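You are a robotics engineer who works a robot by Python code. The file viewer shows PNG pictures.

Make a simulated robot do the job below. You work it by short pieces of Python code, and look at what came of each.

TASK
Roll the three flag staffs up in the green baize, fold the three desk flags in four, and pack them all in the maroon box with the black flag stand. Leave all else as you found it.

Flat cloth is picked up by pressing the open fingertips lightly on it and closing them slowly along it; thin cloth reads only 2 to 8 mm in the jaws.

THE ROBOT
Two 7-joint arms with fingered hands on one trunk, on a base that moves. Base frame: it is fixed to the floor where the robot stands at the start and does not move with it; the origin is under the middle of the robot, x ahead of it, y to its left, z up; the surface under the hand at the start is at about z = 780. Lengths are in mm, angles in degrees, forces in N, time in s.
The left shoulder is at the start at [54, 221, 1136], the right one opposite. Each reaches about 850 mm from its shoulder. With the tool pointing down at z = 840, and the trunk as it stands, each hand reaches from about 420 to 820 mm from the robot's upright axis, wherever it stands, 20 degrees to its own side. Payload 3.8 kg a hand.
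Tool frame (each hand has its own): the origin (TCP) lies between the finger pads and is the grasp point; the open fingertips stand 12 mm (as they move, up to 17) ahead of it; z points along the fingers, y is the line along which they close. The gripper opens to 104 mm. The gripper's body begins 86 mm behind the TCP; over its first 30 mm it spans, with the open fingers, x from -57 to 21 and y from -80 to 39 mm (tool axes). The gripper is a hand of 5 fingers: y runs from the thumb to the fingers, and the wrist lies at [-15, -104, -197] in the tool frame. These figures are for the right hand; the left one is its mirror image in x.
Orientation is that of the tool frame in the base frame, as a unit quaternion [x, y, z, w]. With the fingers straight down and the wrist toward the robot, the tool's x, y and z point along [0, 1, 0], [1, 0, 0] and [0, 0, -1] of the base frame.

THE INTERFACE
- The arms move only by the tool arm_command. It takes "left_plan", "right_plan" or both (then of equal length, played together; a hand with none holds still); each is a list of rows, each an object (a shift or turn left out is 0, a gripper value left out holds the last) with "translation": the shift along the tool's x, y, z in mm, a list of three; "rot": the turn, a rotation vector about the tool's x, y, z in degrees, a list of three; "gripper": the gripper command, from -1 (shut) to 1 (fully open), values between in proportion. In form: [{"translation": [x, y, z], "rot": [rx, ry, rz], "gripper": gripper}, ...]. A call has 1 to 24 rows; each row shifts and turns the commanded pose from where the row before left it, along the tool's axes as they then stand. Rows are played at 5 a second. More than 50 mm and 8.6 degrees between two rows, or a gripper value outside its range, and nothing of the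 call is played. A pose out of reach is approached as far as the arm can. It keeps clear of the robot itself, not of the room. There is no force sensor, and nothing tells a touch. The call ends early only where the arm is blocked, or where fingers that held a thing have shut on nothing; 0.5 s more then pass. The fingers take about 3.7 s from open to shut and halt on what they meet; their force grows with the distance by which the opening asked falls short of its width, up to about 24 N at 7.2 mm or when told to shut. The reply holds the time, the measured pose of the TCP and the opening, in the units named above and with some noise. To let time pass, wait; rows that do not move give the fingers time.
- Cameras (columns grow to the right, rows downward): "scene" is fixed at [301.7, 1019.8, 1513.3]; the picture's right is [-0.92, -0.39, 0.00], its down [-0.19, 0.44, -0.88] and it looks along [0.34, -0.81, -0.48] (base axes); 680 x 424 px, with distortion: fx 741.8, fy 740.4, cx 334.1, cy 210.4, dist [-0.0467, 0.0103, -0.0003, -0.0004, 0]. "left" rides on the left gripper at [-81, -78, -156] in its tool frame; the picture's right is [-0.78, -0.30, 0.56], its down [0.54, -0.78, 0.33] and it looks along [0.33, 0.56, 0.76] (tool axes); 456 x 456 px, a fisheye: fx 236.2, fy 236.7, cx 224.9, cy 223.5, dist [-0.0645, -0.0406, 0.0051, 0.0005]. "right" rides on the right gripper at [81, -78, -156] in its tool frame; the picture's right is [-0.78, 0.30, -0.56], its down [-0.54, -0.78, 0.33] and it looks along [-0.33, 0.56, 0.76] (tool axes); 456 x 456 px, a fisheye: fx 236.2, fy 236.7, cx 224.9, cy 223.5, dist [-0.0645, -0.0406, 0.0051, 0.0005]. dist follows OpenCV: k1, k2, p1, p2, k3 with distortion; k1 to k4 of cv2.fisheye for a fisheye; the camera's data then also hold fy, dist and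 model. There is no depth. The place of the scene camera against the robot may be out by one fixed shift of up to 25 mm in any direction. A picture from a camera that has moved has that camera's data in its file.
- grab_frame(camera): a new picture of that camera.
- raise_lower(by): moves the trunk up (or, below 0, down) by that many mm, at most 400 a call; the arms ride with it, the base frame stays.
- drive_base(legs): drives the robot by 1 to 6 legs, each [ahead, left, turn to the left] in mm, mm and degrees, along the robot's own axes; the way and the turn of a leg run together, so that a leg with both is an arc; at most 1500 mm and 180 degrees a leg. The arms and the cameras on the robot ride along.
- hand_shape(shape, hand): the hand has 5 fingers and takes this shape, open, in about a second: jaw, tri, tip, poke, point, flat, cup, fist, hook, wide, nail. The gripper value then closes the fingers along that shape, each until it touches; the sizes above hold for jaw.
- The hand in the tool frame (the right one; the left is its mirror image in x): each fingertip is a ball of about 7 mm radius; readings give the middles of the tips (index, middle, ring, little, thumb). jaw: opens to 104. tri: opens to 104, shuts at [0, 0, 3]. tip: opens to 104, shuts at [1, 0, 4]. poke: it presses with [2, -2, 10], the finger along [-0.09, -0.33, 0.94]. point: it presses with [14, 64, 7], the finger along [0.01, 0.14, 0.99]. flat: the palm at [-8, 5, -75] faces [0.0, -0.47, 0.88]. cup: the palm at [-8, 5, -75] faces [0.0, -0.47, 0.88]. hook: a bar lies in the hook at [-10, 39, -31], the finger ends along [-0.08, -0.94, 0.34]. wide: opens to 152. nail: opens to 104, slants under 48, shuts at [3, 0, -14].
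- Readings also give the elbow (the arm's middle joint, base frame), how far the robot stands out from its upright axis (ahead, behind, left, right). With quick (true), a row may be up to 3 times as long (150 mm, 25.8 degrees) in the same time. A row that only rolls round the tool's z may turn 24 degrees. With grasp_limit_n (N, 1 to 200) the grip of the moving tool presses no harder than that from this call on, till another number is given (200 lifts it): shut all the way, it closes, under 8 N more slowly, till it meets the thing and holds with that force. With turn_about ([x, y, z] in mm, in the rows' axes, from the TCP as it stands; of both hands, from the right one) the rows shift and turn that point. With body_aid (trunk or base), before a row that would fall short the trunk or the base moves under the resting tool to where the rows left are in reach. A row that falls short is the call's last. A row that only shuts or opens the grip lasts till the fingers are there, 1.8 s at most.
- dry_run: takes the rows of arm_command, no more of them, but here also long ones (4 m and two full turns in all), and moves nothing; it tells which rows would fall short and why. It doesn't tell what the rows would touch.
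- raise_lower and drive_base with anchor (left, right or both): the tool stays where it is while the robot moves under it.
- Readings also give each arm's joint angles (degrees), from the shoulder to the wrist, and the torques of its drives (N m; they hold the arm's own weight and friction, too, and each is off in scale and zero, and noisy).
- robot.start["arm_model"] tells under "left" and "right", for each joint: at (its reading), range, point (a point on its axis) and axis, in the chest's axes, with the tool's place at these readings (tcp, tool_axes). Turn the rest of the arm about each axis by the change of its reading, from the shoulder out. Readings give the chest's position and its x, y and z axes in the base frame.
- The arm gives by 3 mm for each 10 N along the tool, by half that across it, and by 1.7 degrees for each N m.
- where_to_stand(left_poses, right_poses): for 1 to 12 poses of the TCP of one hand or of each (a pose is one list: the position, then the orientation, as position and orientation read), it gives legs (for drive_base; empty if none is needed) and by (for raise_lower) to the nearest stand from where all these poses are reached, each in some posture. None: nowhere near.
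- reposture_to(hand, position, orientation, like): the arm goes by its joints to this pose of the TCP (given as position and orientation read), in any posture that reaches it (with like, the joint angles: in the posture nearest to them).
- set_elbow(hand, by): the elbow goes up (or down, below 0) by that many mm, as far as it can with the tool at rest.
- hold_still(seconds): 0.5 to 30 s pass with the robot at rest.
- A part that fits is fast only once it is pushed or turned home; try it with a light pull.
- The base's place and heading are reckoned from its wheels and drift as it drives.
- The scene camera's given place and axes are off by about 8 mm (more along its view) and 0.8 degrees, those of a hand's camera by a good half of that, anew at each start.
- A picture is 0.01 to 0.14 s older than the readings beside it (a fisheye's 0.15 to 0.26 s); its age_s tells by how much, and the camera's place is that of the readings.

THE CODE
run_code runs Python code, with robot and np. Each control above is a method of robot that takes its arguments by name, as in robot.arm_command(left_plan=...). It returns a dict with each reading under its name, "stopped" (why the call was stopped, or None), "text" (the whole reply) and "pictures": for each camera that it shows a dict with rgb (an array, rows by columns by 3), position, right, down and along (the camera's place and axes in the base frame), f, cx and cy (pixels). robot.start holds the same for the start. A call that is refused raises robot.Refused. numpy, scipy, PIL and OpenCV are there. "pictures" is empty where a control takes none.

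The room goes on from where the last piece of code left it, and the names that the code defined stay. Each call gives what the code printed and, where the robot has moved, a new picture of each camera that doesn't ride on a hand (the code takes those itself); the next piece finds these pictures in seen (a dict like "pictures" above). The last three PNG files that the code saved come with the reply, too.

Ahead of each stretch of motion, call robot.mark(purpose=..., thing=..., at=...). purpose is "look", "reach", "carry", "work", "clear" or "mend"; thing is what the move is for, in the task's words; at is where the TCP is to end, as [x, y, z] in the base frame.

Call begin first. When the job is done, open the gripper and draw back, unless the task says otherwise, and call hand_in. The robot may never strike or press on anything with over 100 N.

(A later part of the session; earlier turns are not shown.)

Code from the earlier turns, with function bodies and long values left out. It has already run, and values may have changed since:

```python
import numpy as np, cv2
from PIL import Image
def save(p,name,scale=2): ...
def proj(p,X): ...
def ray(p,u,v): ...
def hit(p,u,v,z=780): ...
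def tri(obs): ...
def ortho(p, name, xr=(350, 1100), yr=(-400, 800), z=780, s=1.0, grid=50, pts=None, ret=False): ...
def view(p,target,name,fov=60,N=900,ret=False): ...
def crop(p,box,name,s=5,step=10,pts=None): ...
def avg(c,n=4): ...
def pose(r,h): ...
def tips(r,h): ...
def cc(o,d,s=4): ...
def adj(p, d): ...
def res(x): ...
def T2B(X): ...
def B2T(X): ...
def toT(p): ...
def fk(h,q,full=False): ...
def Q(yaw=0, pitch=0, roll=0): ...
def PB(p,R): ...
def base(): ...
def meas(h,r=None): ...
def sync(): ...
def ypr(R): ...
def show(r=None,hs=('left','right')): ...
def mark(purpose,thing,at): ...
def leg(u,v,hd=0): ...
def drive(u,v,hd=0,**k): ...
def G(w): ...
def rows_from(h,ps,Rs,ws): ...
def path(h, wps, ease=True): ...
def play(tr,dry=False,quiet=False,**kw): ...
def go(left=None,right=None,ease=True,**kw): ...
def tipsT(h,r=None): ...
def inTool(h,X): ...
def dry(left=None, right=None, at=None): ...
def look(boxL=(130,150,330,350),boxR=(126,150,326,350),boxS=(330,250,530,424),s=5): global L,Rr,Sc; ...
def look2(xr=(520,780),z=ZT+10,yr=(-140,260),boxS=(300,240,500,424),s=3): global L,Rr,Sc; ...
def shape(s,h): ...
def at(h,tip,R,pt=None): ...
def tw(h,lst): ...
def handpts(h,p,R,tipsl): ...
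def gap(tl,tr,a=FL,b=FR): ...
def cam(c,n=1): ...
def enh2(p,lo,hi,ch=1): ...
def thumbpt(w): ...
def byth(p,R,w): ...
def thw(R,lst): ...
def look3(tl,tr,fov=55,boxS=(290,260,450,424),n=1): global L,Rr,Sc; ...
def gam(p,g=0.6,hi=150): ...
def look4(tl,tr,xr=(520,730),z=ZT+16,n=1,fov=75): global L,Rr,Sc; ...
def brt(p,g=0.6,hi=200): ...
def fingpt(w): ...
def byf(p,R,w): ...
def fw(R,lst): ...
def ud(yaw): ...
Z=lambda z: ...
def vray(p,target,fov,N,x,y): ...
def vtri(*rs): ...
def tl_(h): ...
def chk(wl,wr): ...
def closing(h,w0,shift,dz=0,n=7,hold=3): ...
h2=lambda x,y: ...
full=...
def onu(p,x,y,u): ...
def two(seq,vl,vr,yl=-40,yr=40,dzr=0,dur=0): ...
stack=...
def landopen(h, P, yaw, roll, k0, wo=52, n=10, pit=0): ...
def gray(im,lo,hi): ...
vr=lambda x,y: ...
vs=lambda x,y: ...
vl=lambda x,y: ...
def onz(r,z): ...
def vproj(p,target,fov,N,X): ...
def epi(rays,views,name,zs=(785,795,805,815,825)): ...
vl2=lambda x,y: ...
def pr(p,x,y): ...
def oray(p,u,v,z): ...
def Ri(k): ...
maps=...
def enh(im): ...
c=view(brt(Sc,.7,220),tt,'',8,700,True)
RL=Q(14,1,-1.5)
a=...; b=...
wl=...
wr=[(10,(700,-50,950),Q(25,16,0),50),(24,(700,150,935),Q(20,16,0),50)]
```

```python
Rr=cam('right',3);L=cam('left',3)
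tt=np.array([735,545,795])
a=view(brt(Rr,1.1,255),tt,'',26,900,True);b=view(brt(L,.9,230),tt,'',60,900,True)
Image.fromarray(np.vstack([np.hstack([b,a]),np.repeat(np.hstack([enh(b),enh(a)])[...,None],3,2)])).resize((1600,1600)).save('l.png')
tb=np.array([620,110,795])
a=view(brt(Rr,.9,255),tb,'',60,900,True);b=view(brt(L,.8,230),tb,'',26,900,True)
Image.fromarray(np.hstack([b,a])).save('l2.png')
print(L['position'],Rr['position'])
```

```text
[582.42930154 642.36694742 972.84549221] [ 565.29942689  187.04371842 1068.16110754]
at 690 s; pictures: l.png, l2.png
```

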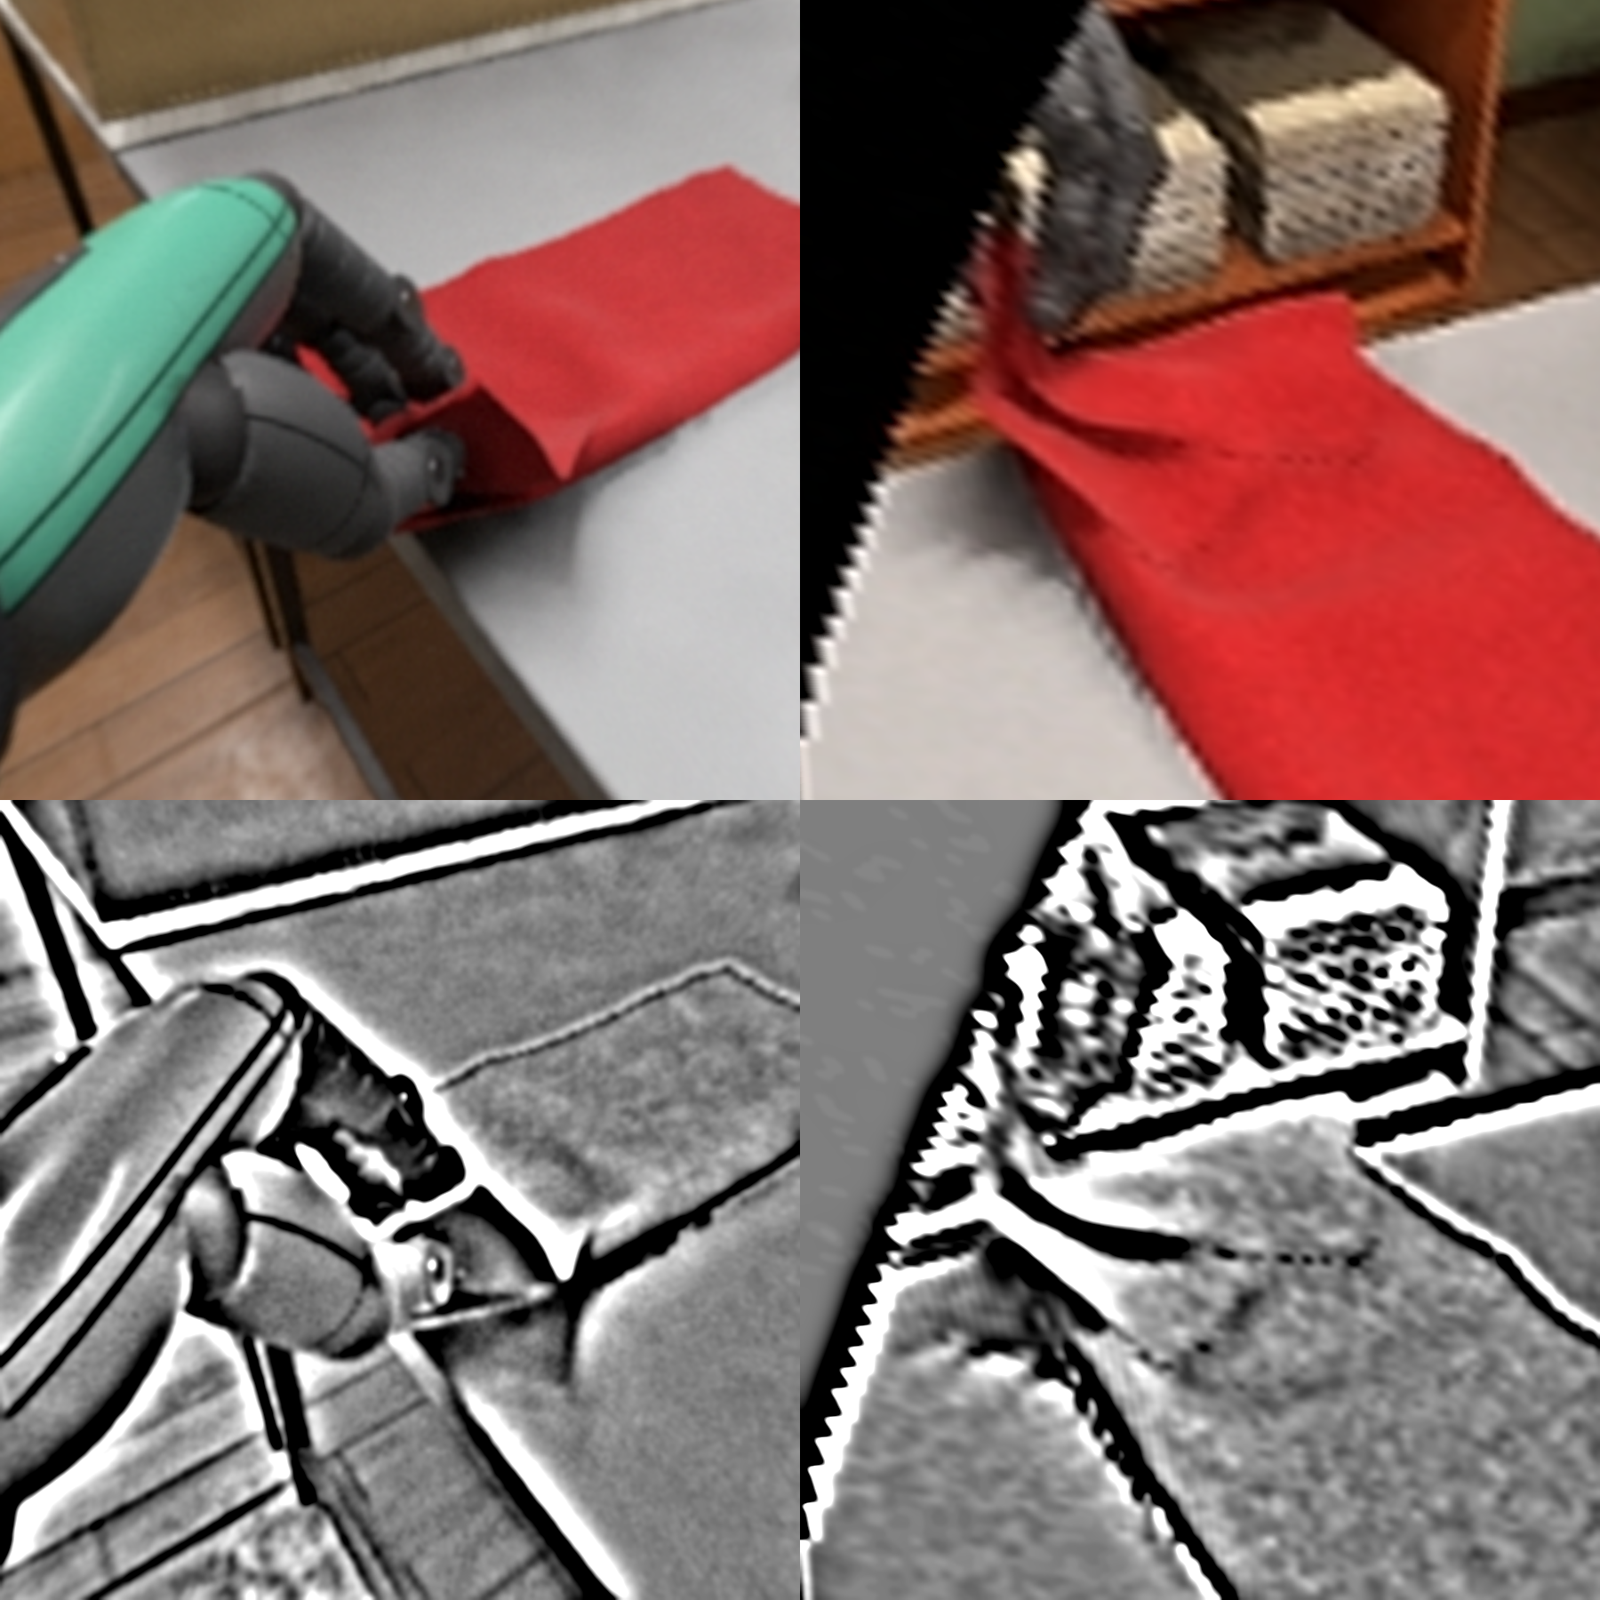

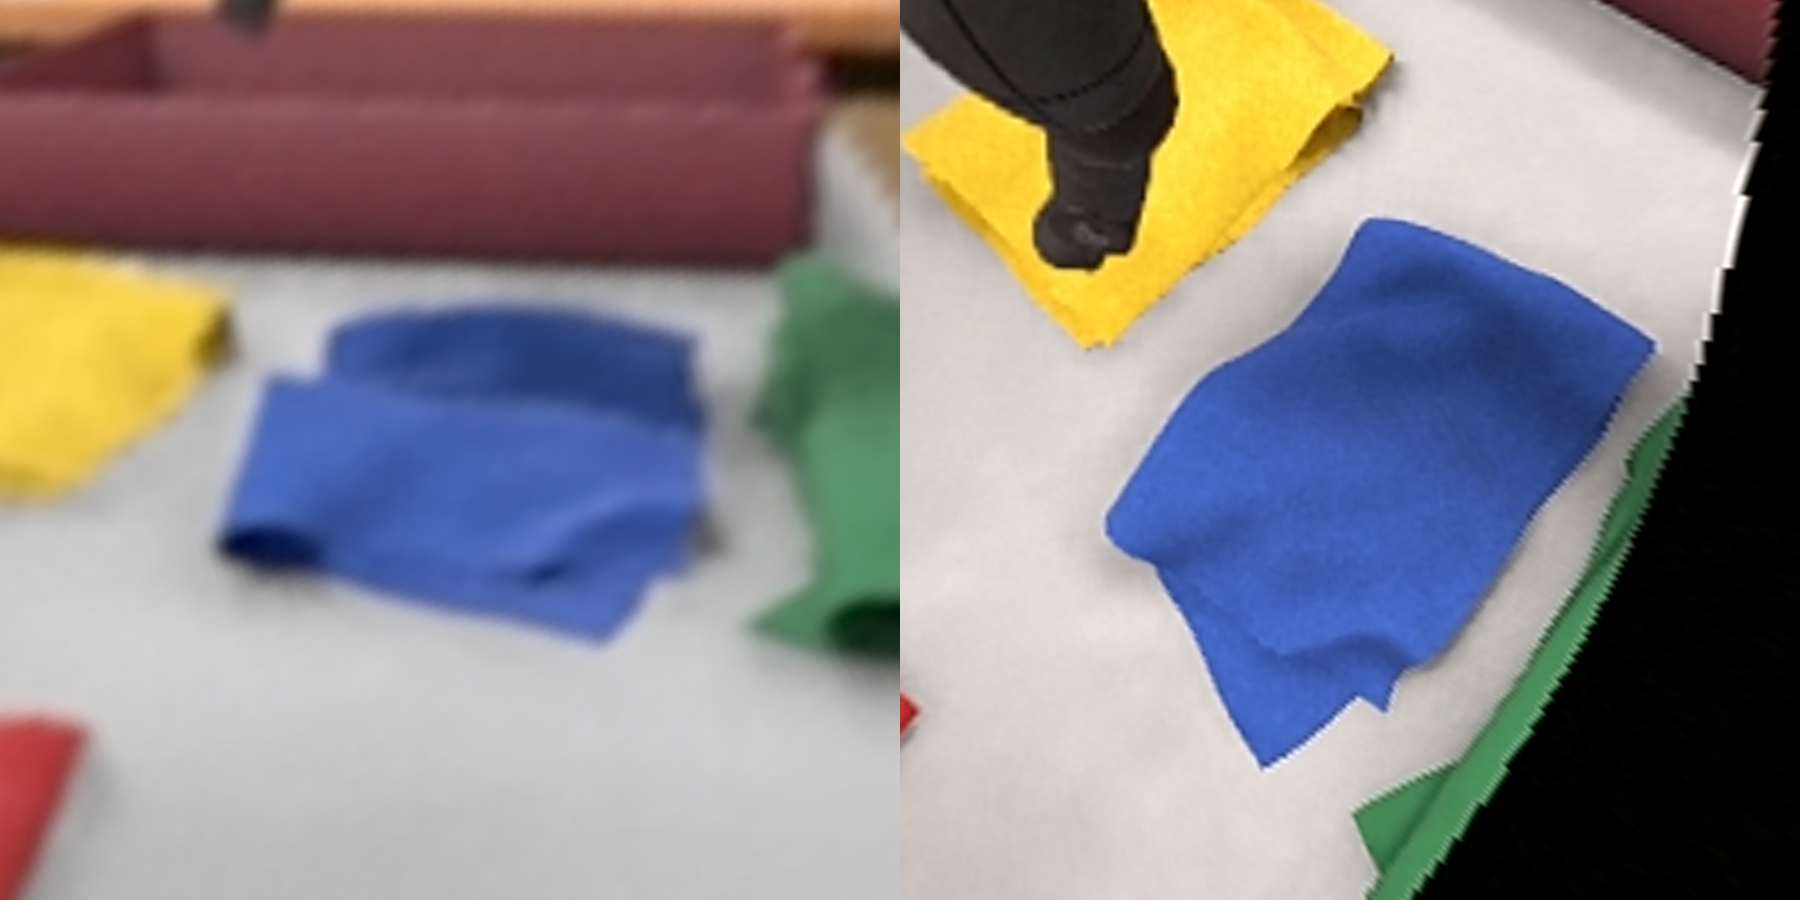

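```python
wl=[(5,(684,605,832),Q(-28,16,-42),0),(11,(684,634,806),Q(-32,16,-50),0)]
wr=[(11,(744,368,838),Q(2,3,1),56)]
if chk(wl,wr):
    mark('mend','red desk flag (open its folded-back end)',wl[-1][1])
    go(left=wl,right=wr)
    Rr=cam('right',2);L=cam('left',2)
    full(L,'a.png');full(Rr,'b.png');stack(['a.png','b.png'],'f.png',1)
    maps((620,900),(180,720),787)
```

```text
min gap 224.0 reach True
t 693.4 stopped None base [2.097e+02 2.449e+02 1.000e-01] chest [ 224.  245. 1145.] bow 8.1
left [683.7 633.8 804.6] [-32.   16.  -50.1] err [-0.3 -0.2 -1.4] w 4.7 q [37, 43, -2, 42, 107, -98, -52] elb [389. 665. 965.]
   tips [[-6.9, 9.5, 4.2], [11.7, 8.7, 3.3], [28.2, 5.2, 1.6], [42.3, 8.0, -12.1], [-0.2, 0.2, 0.7]] tq [11.21, 11.51, 3.95, 4.98, 0.96, -0.43, -0.28]
right [743.8 368.6 839.7] [2.1 3.1 0.9] err [-0.2  0.6  1.7] w 54.9 q [83, 5, -91, 85, 35, -79, 84] elb [ 546.   29. 1060.]
   tips [[6.3, 35.3, 3.8], [-11.4, 35.4, 4.2], [-28.4, 35.1, 0.7], [-43.8, 37.5, -11.0], [-0.3, -35.3, 2.8]] tq [14.97, -0.87, 7.73, 1.08, -0.75, 0.13, -0.08]
at 693 s; pictures: scene, f.png, s.png
```

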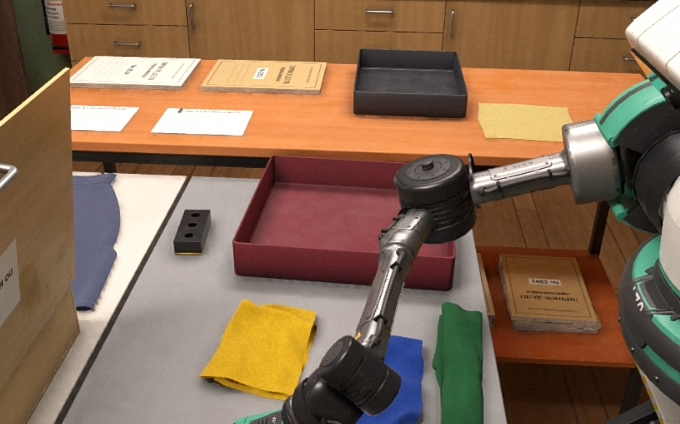

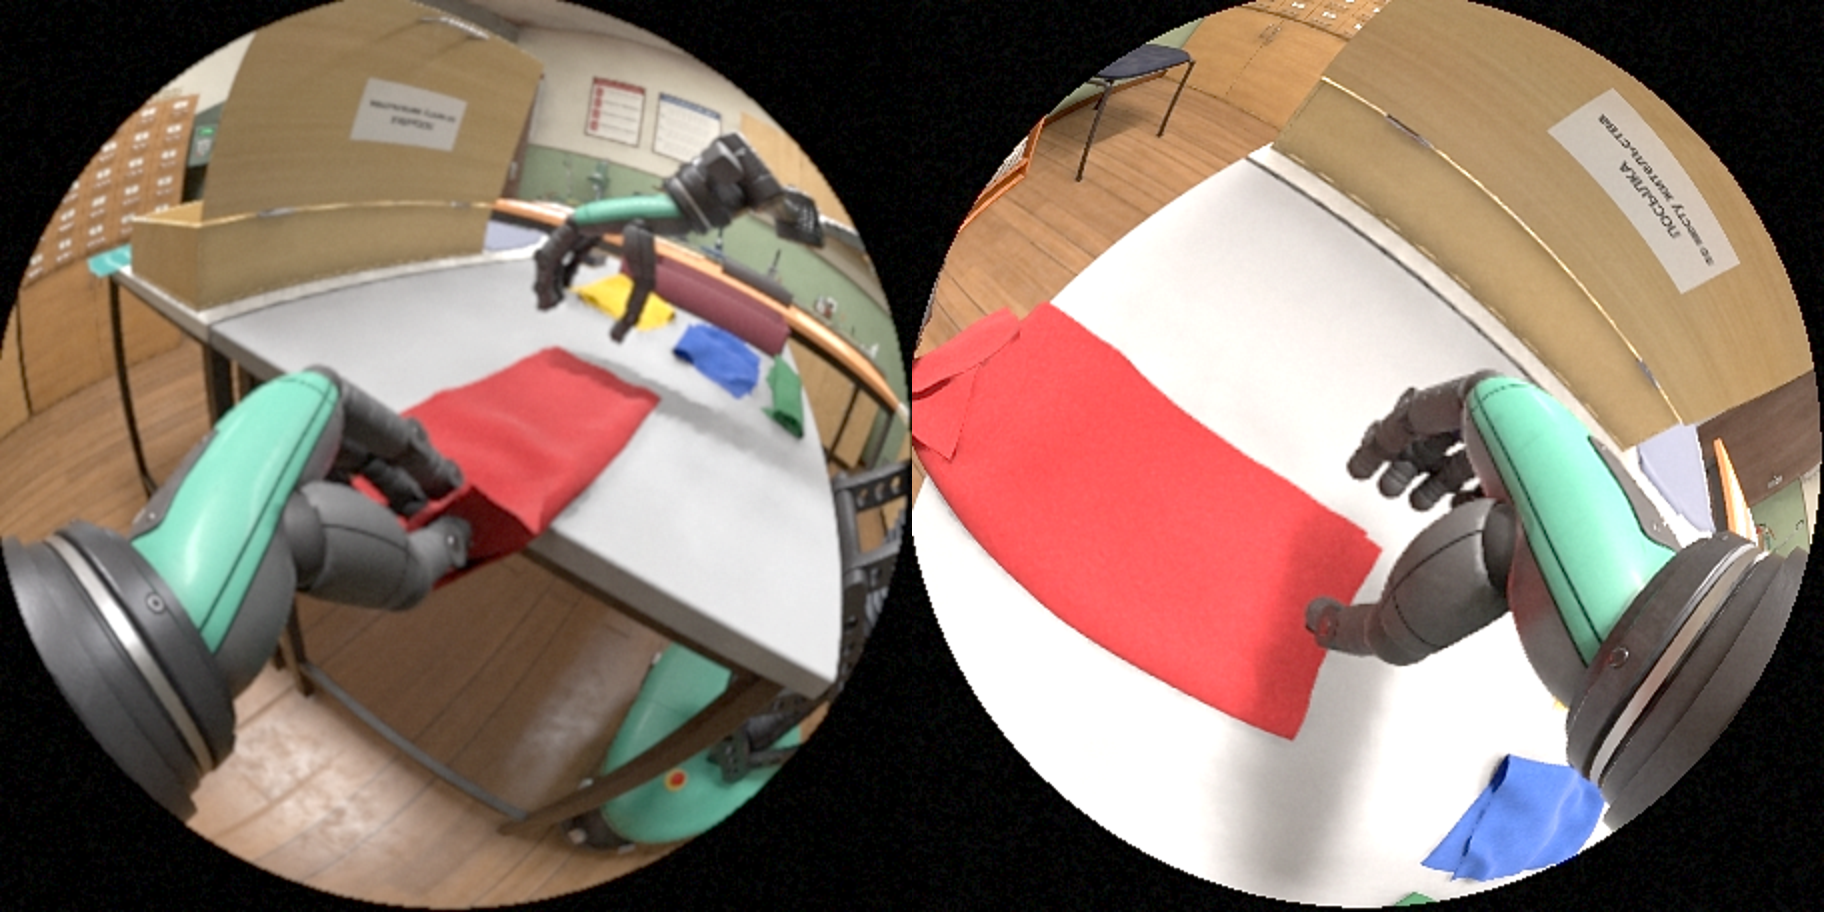

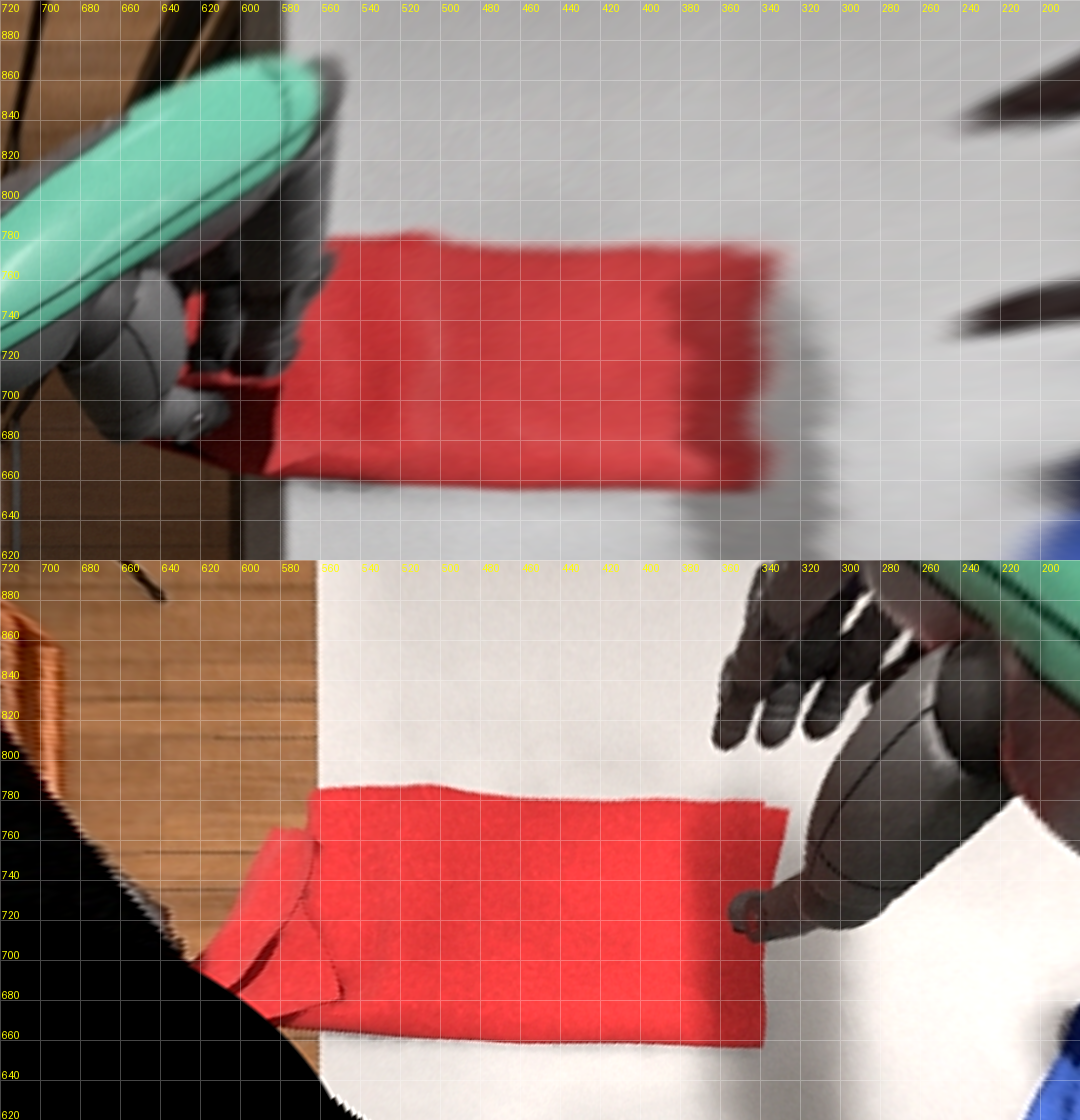

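```python
RRr=Q(2,.7,1)
wr=[(4,(731,372,812),RRr,46),(7,(730,372,794.5),RRr,46)]
wl=[(7,None,None,0),(10,(684,644,804),Q(-32,16,-50),20),(14,(680,660,822),Q(-36,17,-44),46),(19,(684,655,858),Q(-45,20,-25),46)]
if chk(wl,wr):
    mark('mend','red desk flag (open its folded-back end)',wr[-1][1])
    go(left=wl,right=wr)
    Rr=cam('right',2);L=cam('left',2)
    full(L,'a.png');full(Rr,'b.png');stack(['a.png','b.png'],'f.png',1)
```

```text
min gap 187.0 reach True
t 697.7 stopped None base [2.097e+02 2.449e+02 1.000e-01] chest [ 224.  245. 1144.] bow 8.2
left [684.2 654.9 856.8] [-45.  20. -25.] err [ 0.2 -0.1 -1.2] w 43.8 q [26, 51, 5, 67, 108, -92, -58] elb [343. 695. 973.]
   tips [[-6.0, 29.9, 4.2], [10.6, 29.2, 3.9], [28.1, 30.4, 0.5], [42.6, 31.8, -12.3], [0.3, -30.2, 3.4]] tq [8.95, 12.66, 5.84, 5.09, 0.94, 0.12, -0.21]
right [729.5 372.7 796.5] [2.1 0.8 0.8] err [-0.5  0.7  2. ] w 46.3 q [80, 4, -94, 82, 34, -76, 86] elb [ 541.   36. 1043.]
   tips [[5.8, 30.0, 4.3], [-10.9, 30.1, 3.9], [-28.3, 31.1, -0.2], [-42.3, 33.0, -11.3], [0.3, -31.2, 2.8]] tq [13.92, -1.77, 6.68, 1.35, -0.64, 0.02, -0.06]
at 698 s; pictures: scene, f.png
```

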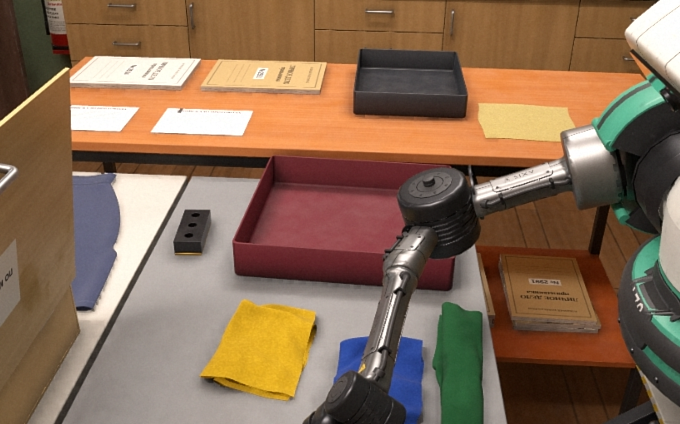

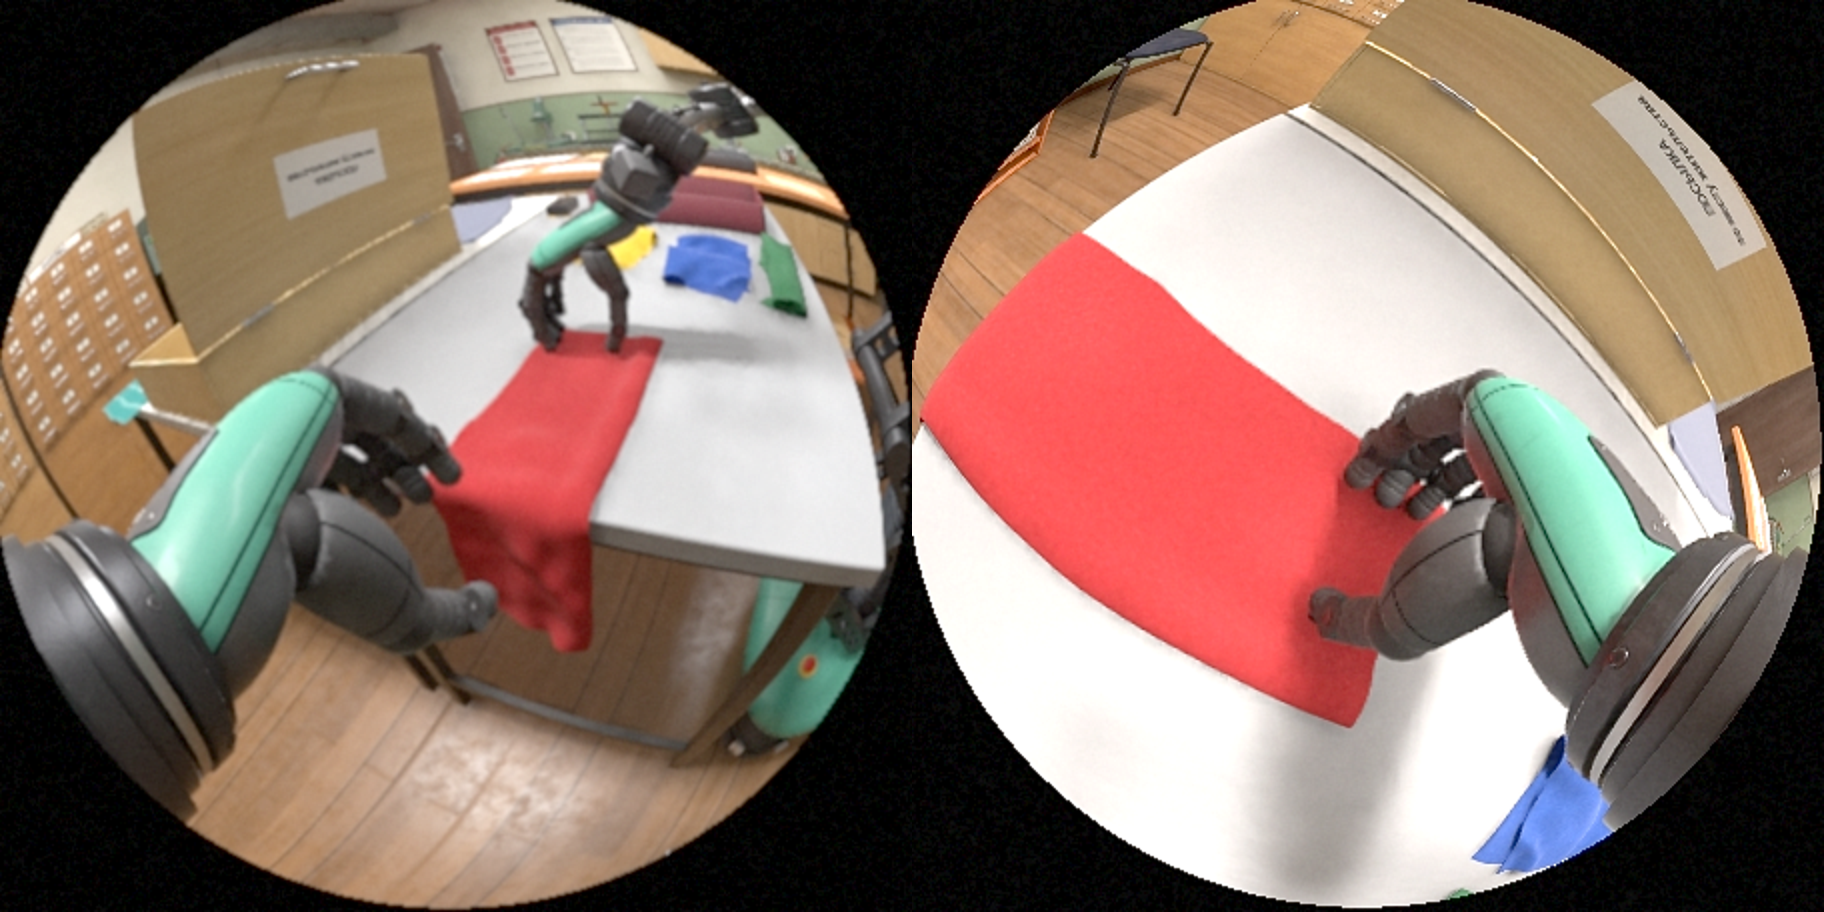

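```python
wr=[(2,(730,372,791.5),RRr,46),(14,(730,266,791.5),RRr,46)]
if chk(None,wr):
    mark('work','red desk flag (slide it back onto the table)',wr[-1][1])
    go(right=wr)
    Rr=cam('right',2);L=cam('left',2)
    full(L,'a.png');full(Rr,'b.png');stack(['a.png','b.png'],'f.png',1)
    maps((600,880),(160,700),787)
```

```text
min gap 174.0 reach True
t 701.8 stopped None base [2.097e+02 2.449e+02 1.000e-01] chest [ 223.  245. 1144.] bow 8.1
right [729.5 267.7 796.6] [1.9 0.7 1. ] err [-0.5  1.7  5.1] w 45.8 q [80, 24, -94, 100, 33, -74, 84] elb [ 529.  -66. 1047.]
   tips [[5.8, 30.0, 4.3], [-10.9, 30.1, 3.9], [-28.3, 31.1, -0.2], [-42.3, 33.0, -11.3], [0.3, -31.2, 2.8]] tq [10.97, 1.09, 5.2, 0.41, -0.22, -0.24, -0.29]
at 702 s; pictures: scene, f.png, s.png
```

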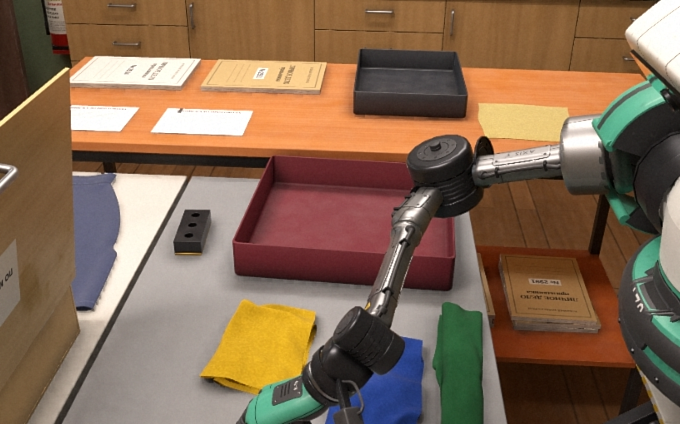

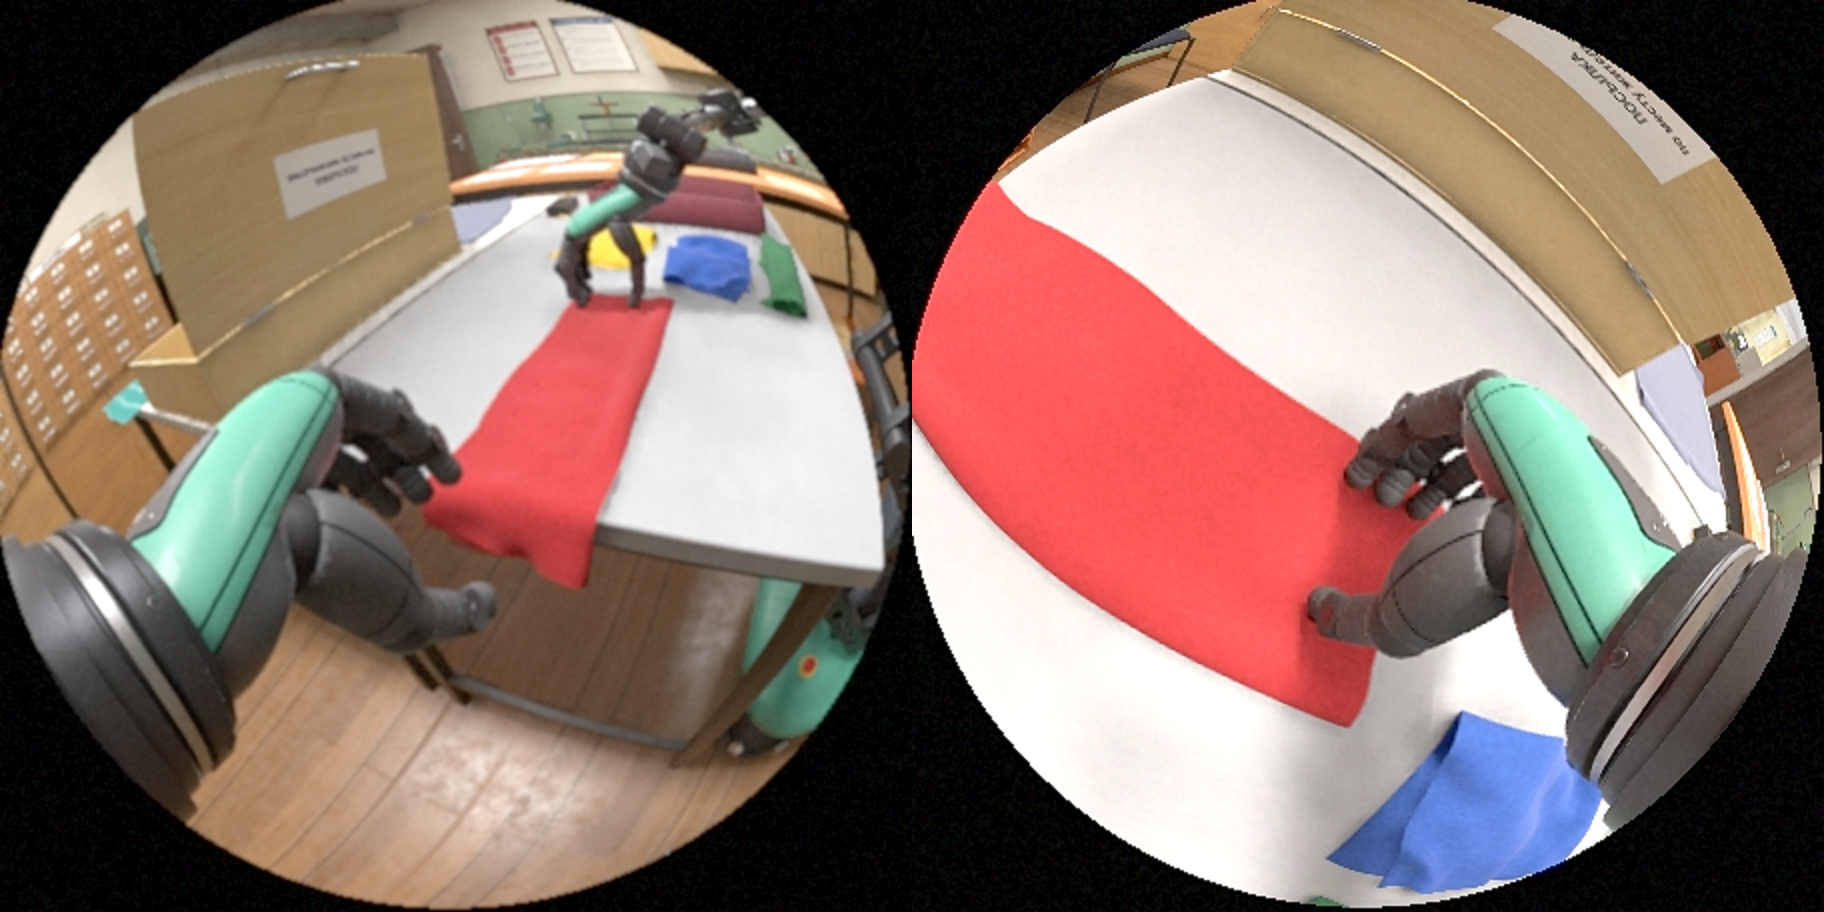

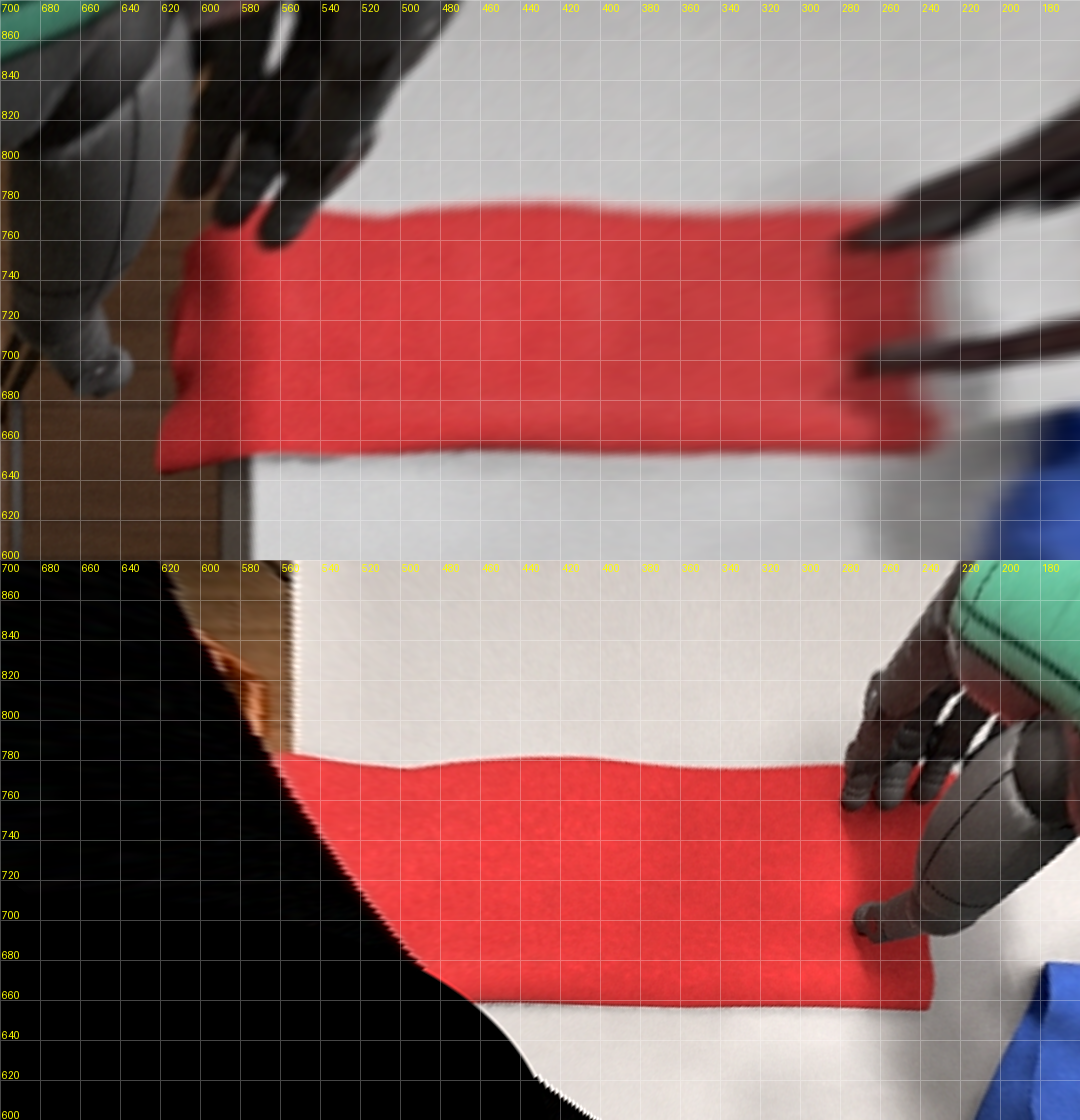

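```python
L=cam('left',3)
tt=np.array([715,595,775])
b=view(brt(L,.8,230),tt,'',45,900,True)
Image.fromarray(np.hstack([b,np.repeat(enh(b)[...,None],3,2)])).save('l.png')
print(L['position'])
for u,v in [(715,612),(690,612),(750,607),(645,621)]:
    d=np.array([u,v,787])-L['position']
    print([(L['position']+d*(z-L['position'][2])/d[2]).round(0).tolist() for z in (785,775,765,755)])
for yw,pt in [(-80,32),(-76,32),(-72,32)]:
    R=Q(yw,pt,0)
    dry(left=[((700,650,830),Q(-60,26,-12)),(byth((715,622,757),R,76),R),(byth((715,596,758),R,76),R),(byth((715,594,783),R,2),R),((717,520,920),Q(-90,15,0)),((717,420,965),Q(-92,8,0)),((717,255,815),Q(-102,0,0))])
```

```text
[585.01825285 746.22096097 997.60682897]
[[716.0, 611.0, 785.0], [722.0, 604.0, 775.0], [729.0, 598.0, 765.0], [735.0, 592.0, 755.0]]
[[691.0, 611.0, 785.0], [696.0, 604.0, 775.0], [701.0, 598.0, 765.0], [706.0, 592.0, 755.0]]
[[752.0, 606.0, 785.0], [759.0, 599.0, 775.0], [767.0, 592.0, 765.0], [775.0, 586.0, 755.0]]
[[646.0, 620.0, 785.0], [648.0, 614.0, 775.0], [651.0, 608.0, 765.0], [654.0, 602.0, 755.0]]
every row is in reach
--
every row is in reach
--
every row is in reach
--
at 703 s; pictures: scene, l.png
```

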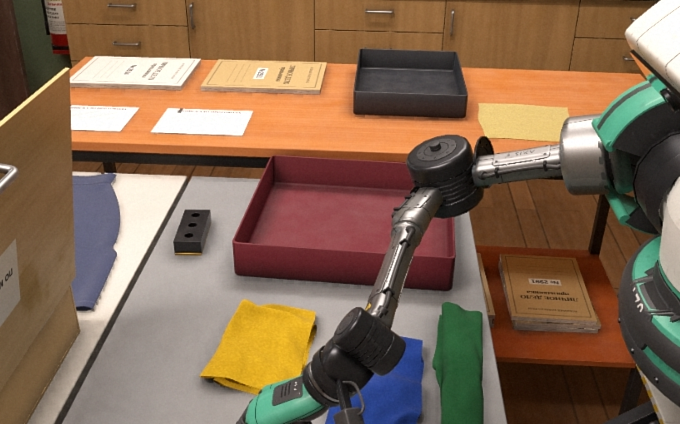

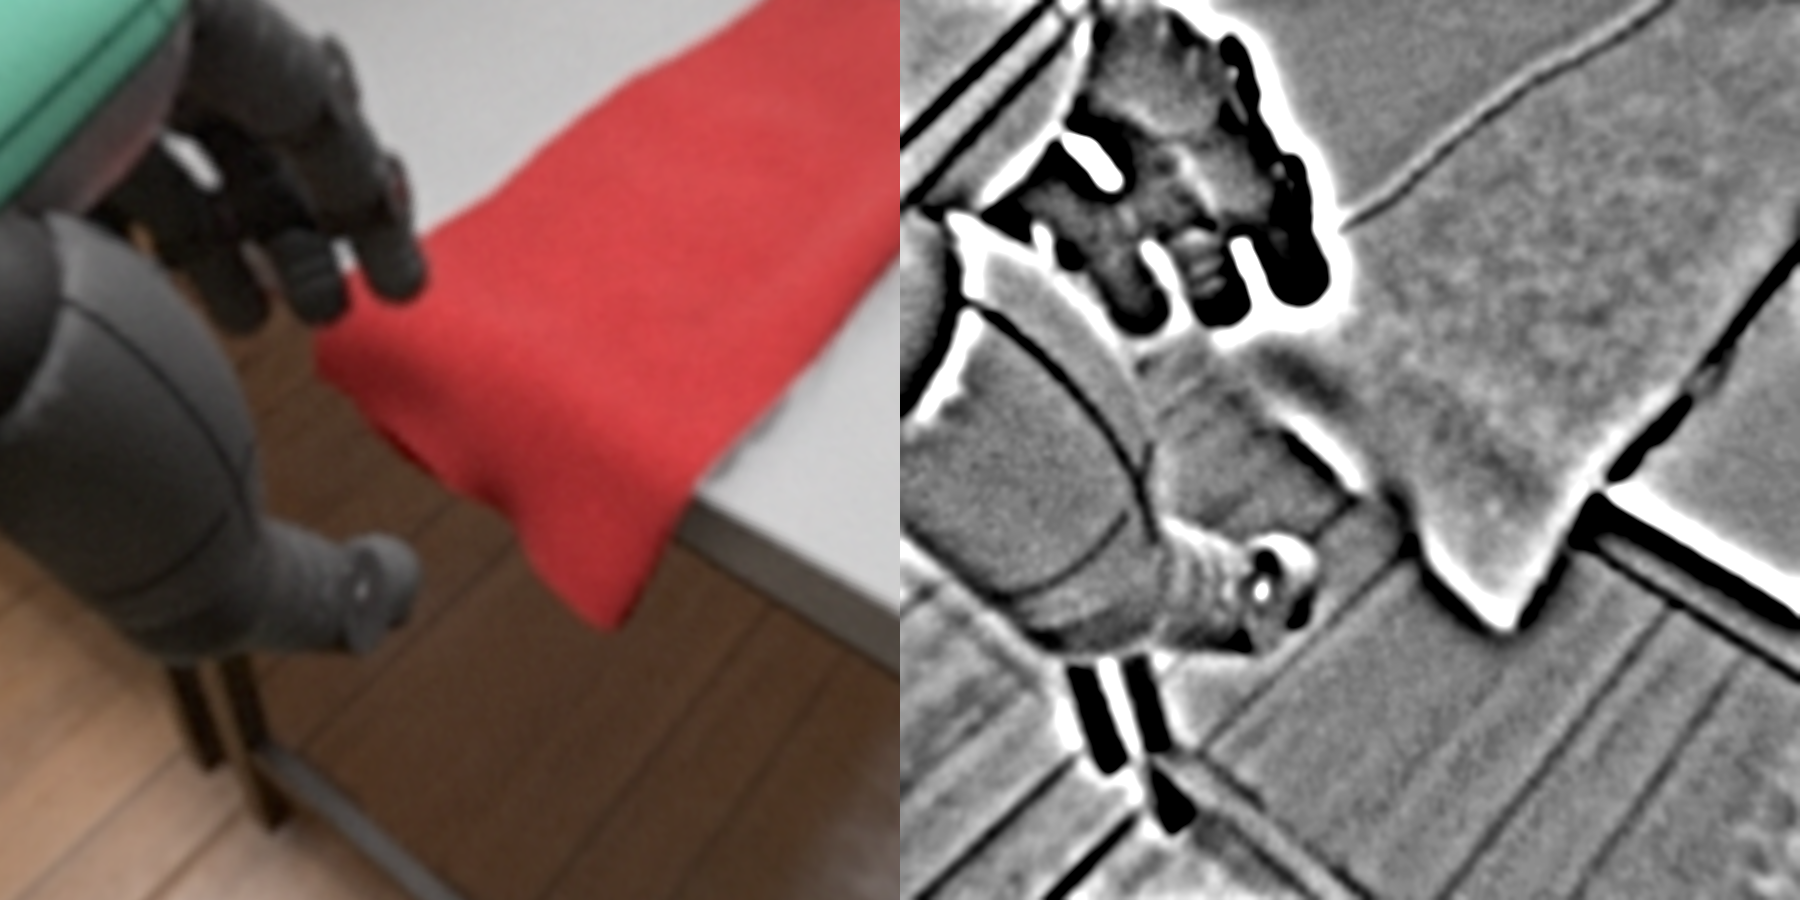

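```python
RL=Q(-78,32,0)
wl=[(6,(700,640,835),Q(-64,27,-10),72),(12,byth((716,626,753),RL,84),RL,84)]
print(wl[-1][1])
if chk(wl,None):
    mark('reach','red desk flag (its left end)',wl[-1][1])
    go(left=wl)
    L0=L;L=cam('left',3)
    b=view(brt(L,.8,230),tt,'',55,900,True)
    Image.fromarray(np.hstack([b,np.repeat(enh(b)[...,None],3,2)])).save('l.png')
    print(L['position'],tipsT('left').round(0))
```

```text
[724.4523551  586.23479572 781.35112382]
min gap 245.0 reach True
t 706.0 stopped None base [2.097e+02 2.449e+02 1.000e-01] chest [ 224.  245. 1144.] bow 8.1
left [724.  585.9 780.7] [-78.2  32.1   0.1] err [-0.5 -0.4 -0.7] w 83.9 q [39, 38, -4, 49, 102, -97, -99] elb [405. 643. 951.]
   tips [[-5.7, 49.1, 3.9], [10.8, 49.4, 3.3], [28.0, 49.1, 1.1], [42.1, 47.1, -13.6], [0.4, -50.7, 2.6]] tq [12.19, 9.39, 4.06, 4.98, 0.91, -0.26, -0.21]
[614.37514759 716.92816633 873.92991886] [[727. 542. 803.]
 [743. 545. 804.]
 [760. 550. 806.]
 [772. 562. 817.]
 [716. 627. 752.]]
at 706 s; pictures: scene, l.png
```

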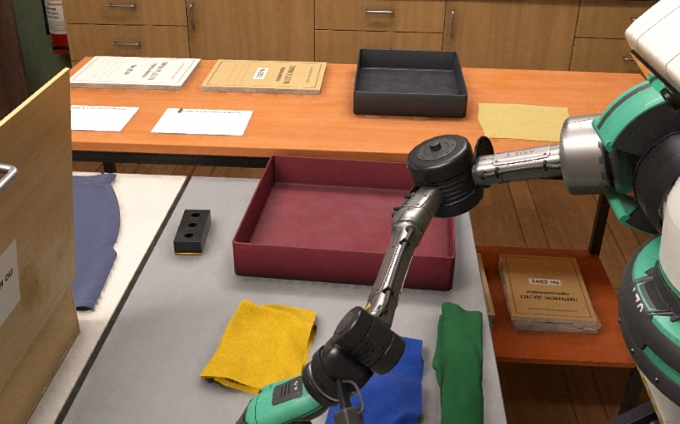

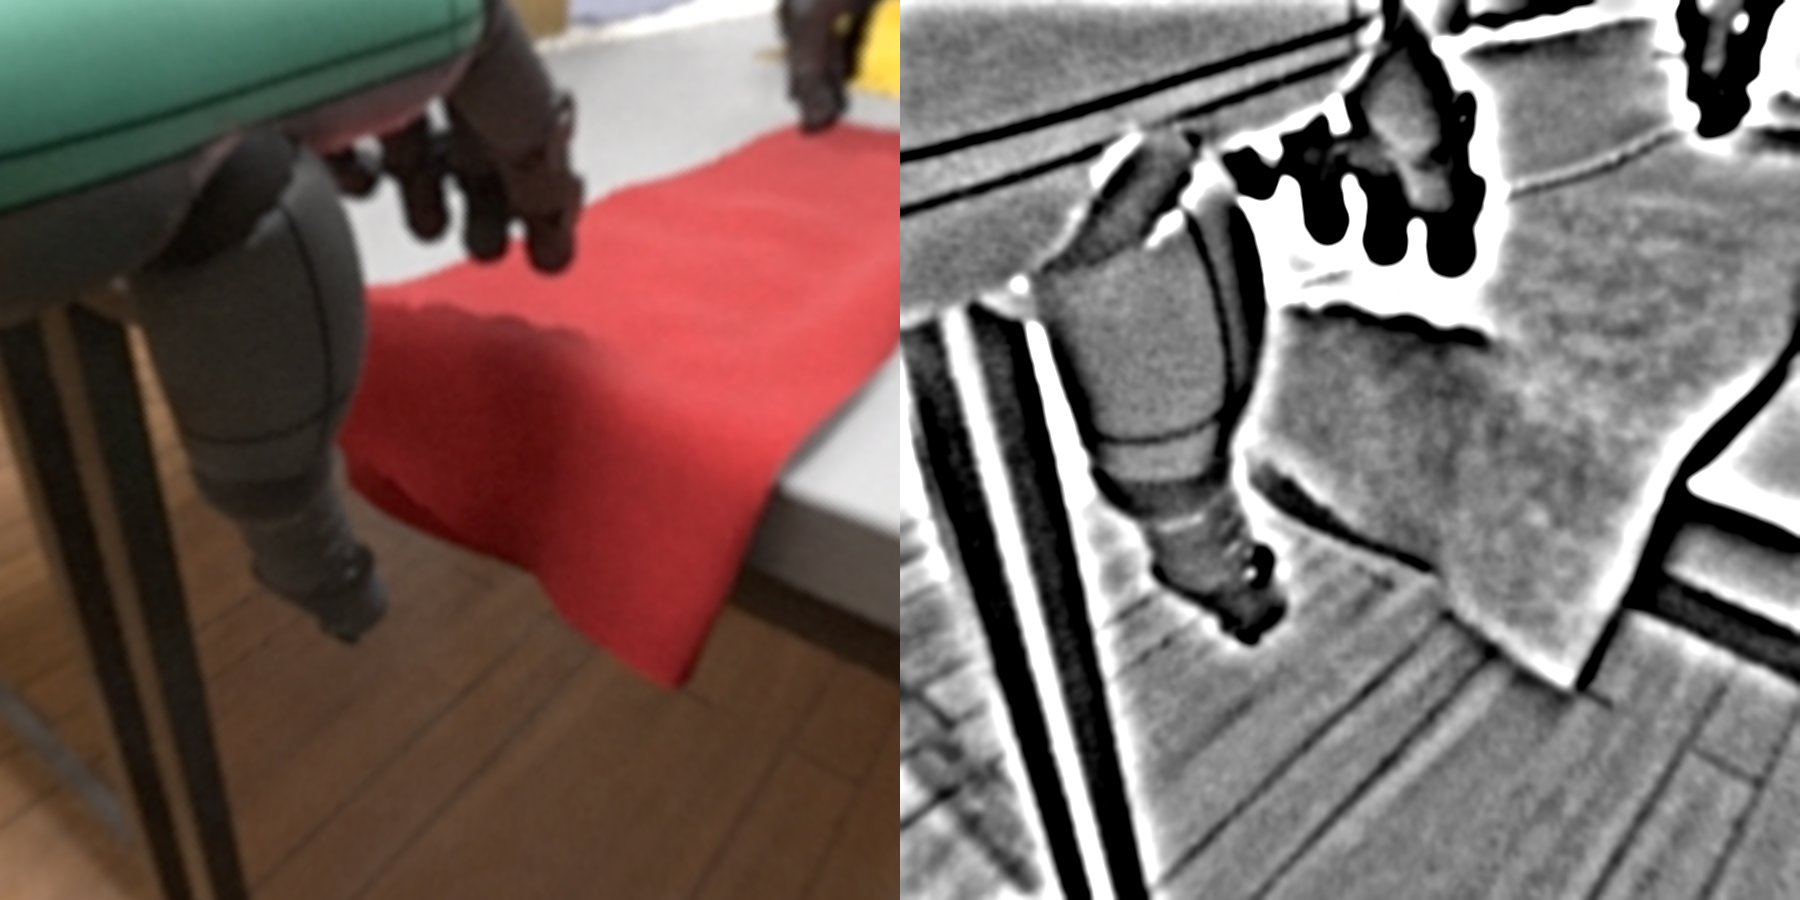

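```python
print('tube corner',vtri(vray(L0,tt,45,900,612,630),vray(L,tt,55,900,677,688)))
print('notch',vtri(vray(L0,tt,45,900,512,522),vray(L,tt,55,900,535,577)))
print('lower layer',vtri(vray(L0,tt,45,900,405,452),vray(L,tt,55,900,390,512)))
print('table edge',vtri(vray(L0,tt,45,900,695,492),vray(L,tt,55,900,780,484)))
for x,y in [(780,484),(895,540)]: print(onz(vray(L,tt,55,900,x,y),782))
for x,y in [(450,542),(400,517),(400,492),(450,530)]:
    r=vray(L,tt,55,900,x,y);print((x,y),[onz(r,z).round(0).tolist() for z in (775,768,761,754,747)])
```

```text
tube corner (array([657.2, 592.8, 740. ]), [np.float64(0.2), np.float64(0.2)])
notch (array([704.1, 576.5, 733.3]), [np.float64(1.1), np.float64(1.1)])
lower layer (array([752.2, 575.3, 729.9]), [np.float64(0.6), np.float64(0.6)])
table edge (array([654.4, 565.7, 777.1]), [np.float64(0.4), np.float64(0.4)])
[652. 573. 782.]
[630. 578. 782.]
(450, 542) [[694.0, 620.0, 775.0], [700.0, 613.0, 768.0], [706.0, 606.0, 761.0], [711.0, 599.0, 754.0], [717.0, 592.0, 747.0]]
(400, 517) [[707.0, 620.0, 775.0], [713.0, 613.0, 768.0], [720.0, 606.0, 761.0], [726.0, 599.0, 754.0], [733.0, 592.0, 747.0]]
(400, 492) [[712.0, 614.0, 775.0], [719.0, 606.0, 768.0], [726.0, 599.0, 761.0], [733.0, 592.0, 754.0], [740.0, 584.0, 747.0]]
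(450, 530) [[697.0, 617.0, 775.0], [703.0, 610.0, 768.0], [708.0, 603.0, 761.0], [714.0, 596.0, 754.0], [720.0, 589.0, 747.0]]
at 706 s; pictures: none, as the robot has not moved
```

```python
mark('work','red desk flag (slide it back onto the table)',(730,252,791.5))
go(right=[(3,(730,252,791.5),RRr,46)])
L1=L;L=cam('left',3)
b=view(brt(L,.8,230),tt,'',55,900,True)
Image.fromarray(np.hstack([b,np.repeat(enh(b)[...,None],3,2)])).save('l.png')
```

```text
t 707.1 stopped None base [2.097e+02 2.449e+02 1.000e-01] chest [ 224.  245. 1144.] bow 8.1
right [729.3 254.5 796.3] [2.1 0.7 1. ] err [-0.7  2.5  4.8] w 45.8 q [81, 26, -94, 101, 34, -73, 84] elb [ 526.  -77. 1051.]
   tips [[5.8, 30.0, 4.3], [-10.9, 30.1, 3.9], [-28.3, 31.1, -0.2], [-42.3, 33.0, -11.3], [0.8, -30.0, 2.8]] tq [11.83, 1.01, 5.88, 0.25, -0.35, -0.23, -0.21]
at 707 s; pictures: scene, l.png
```

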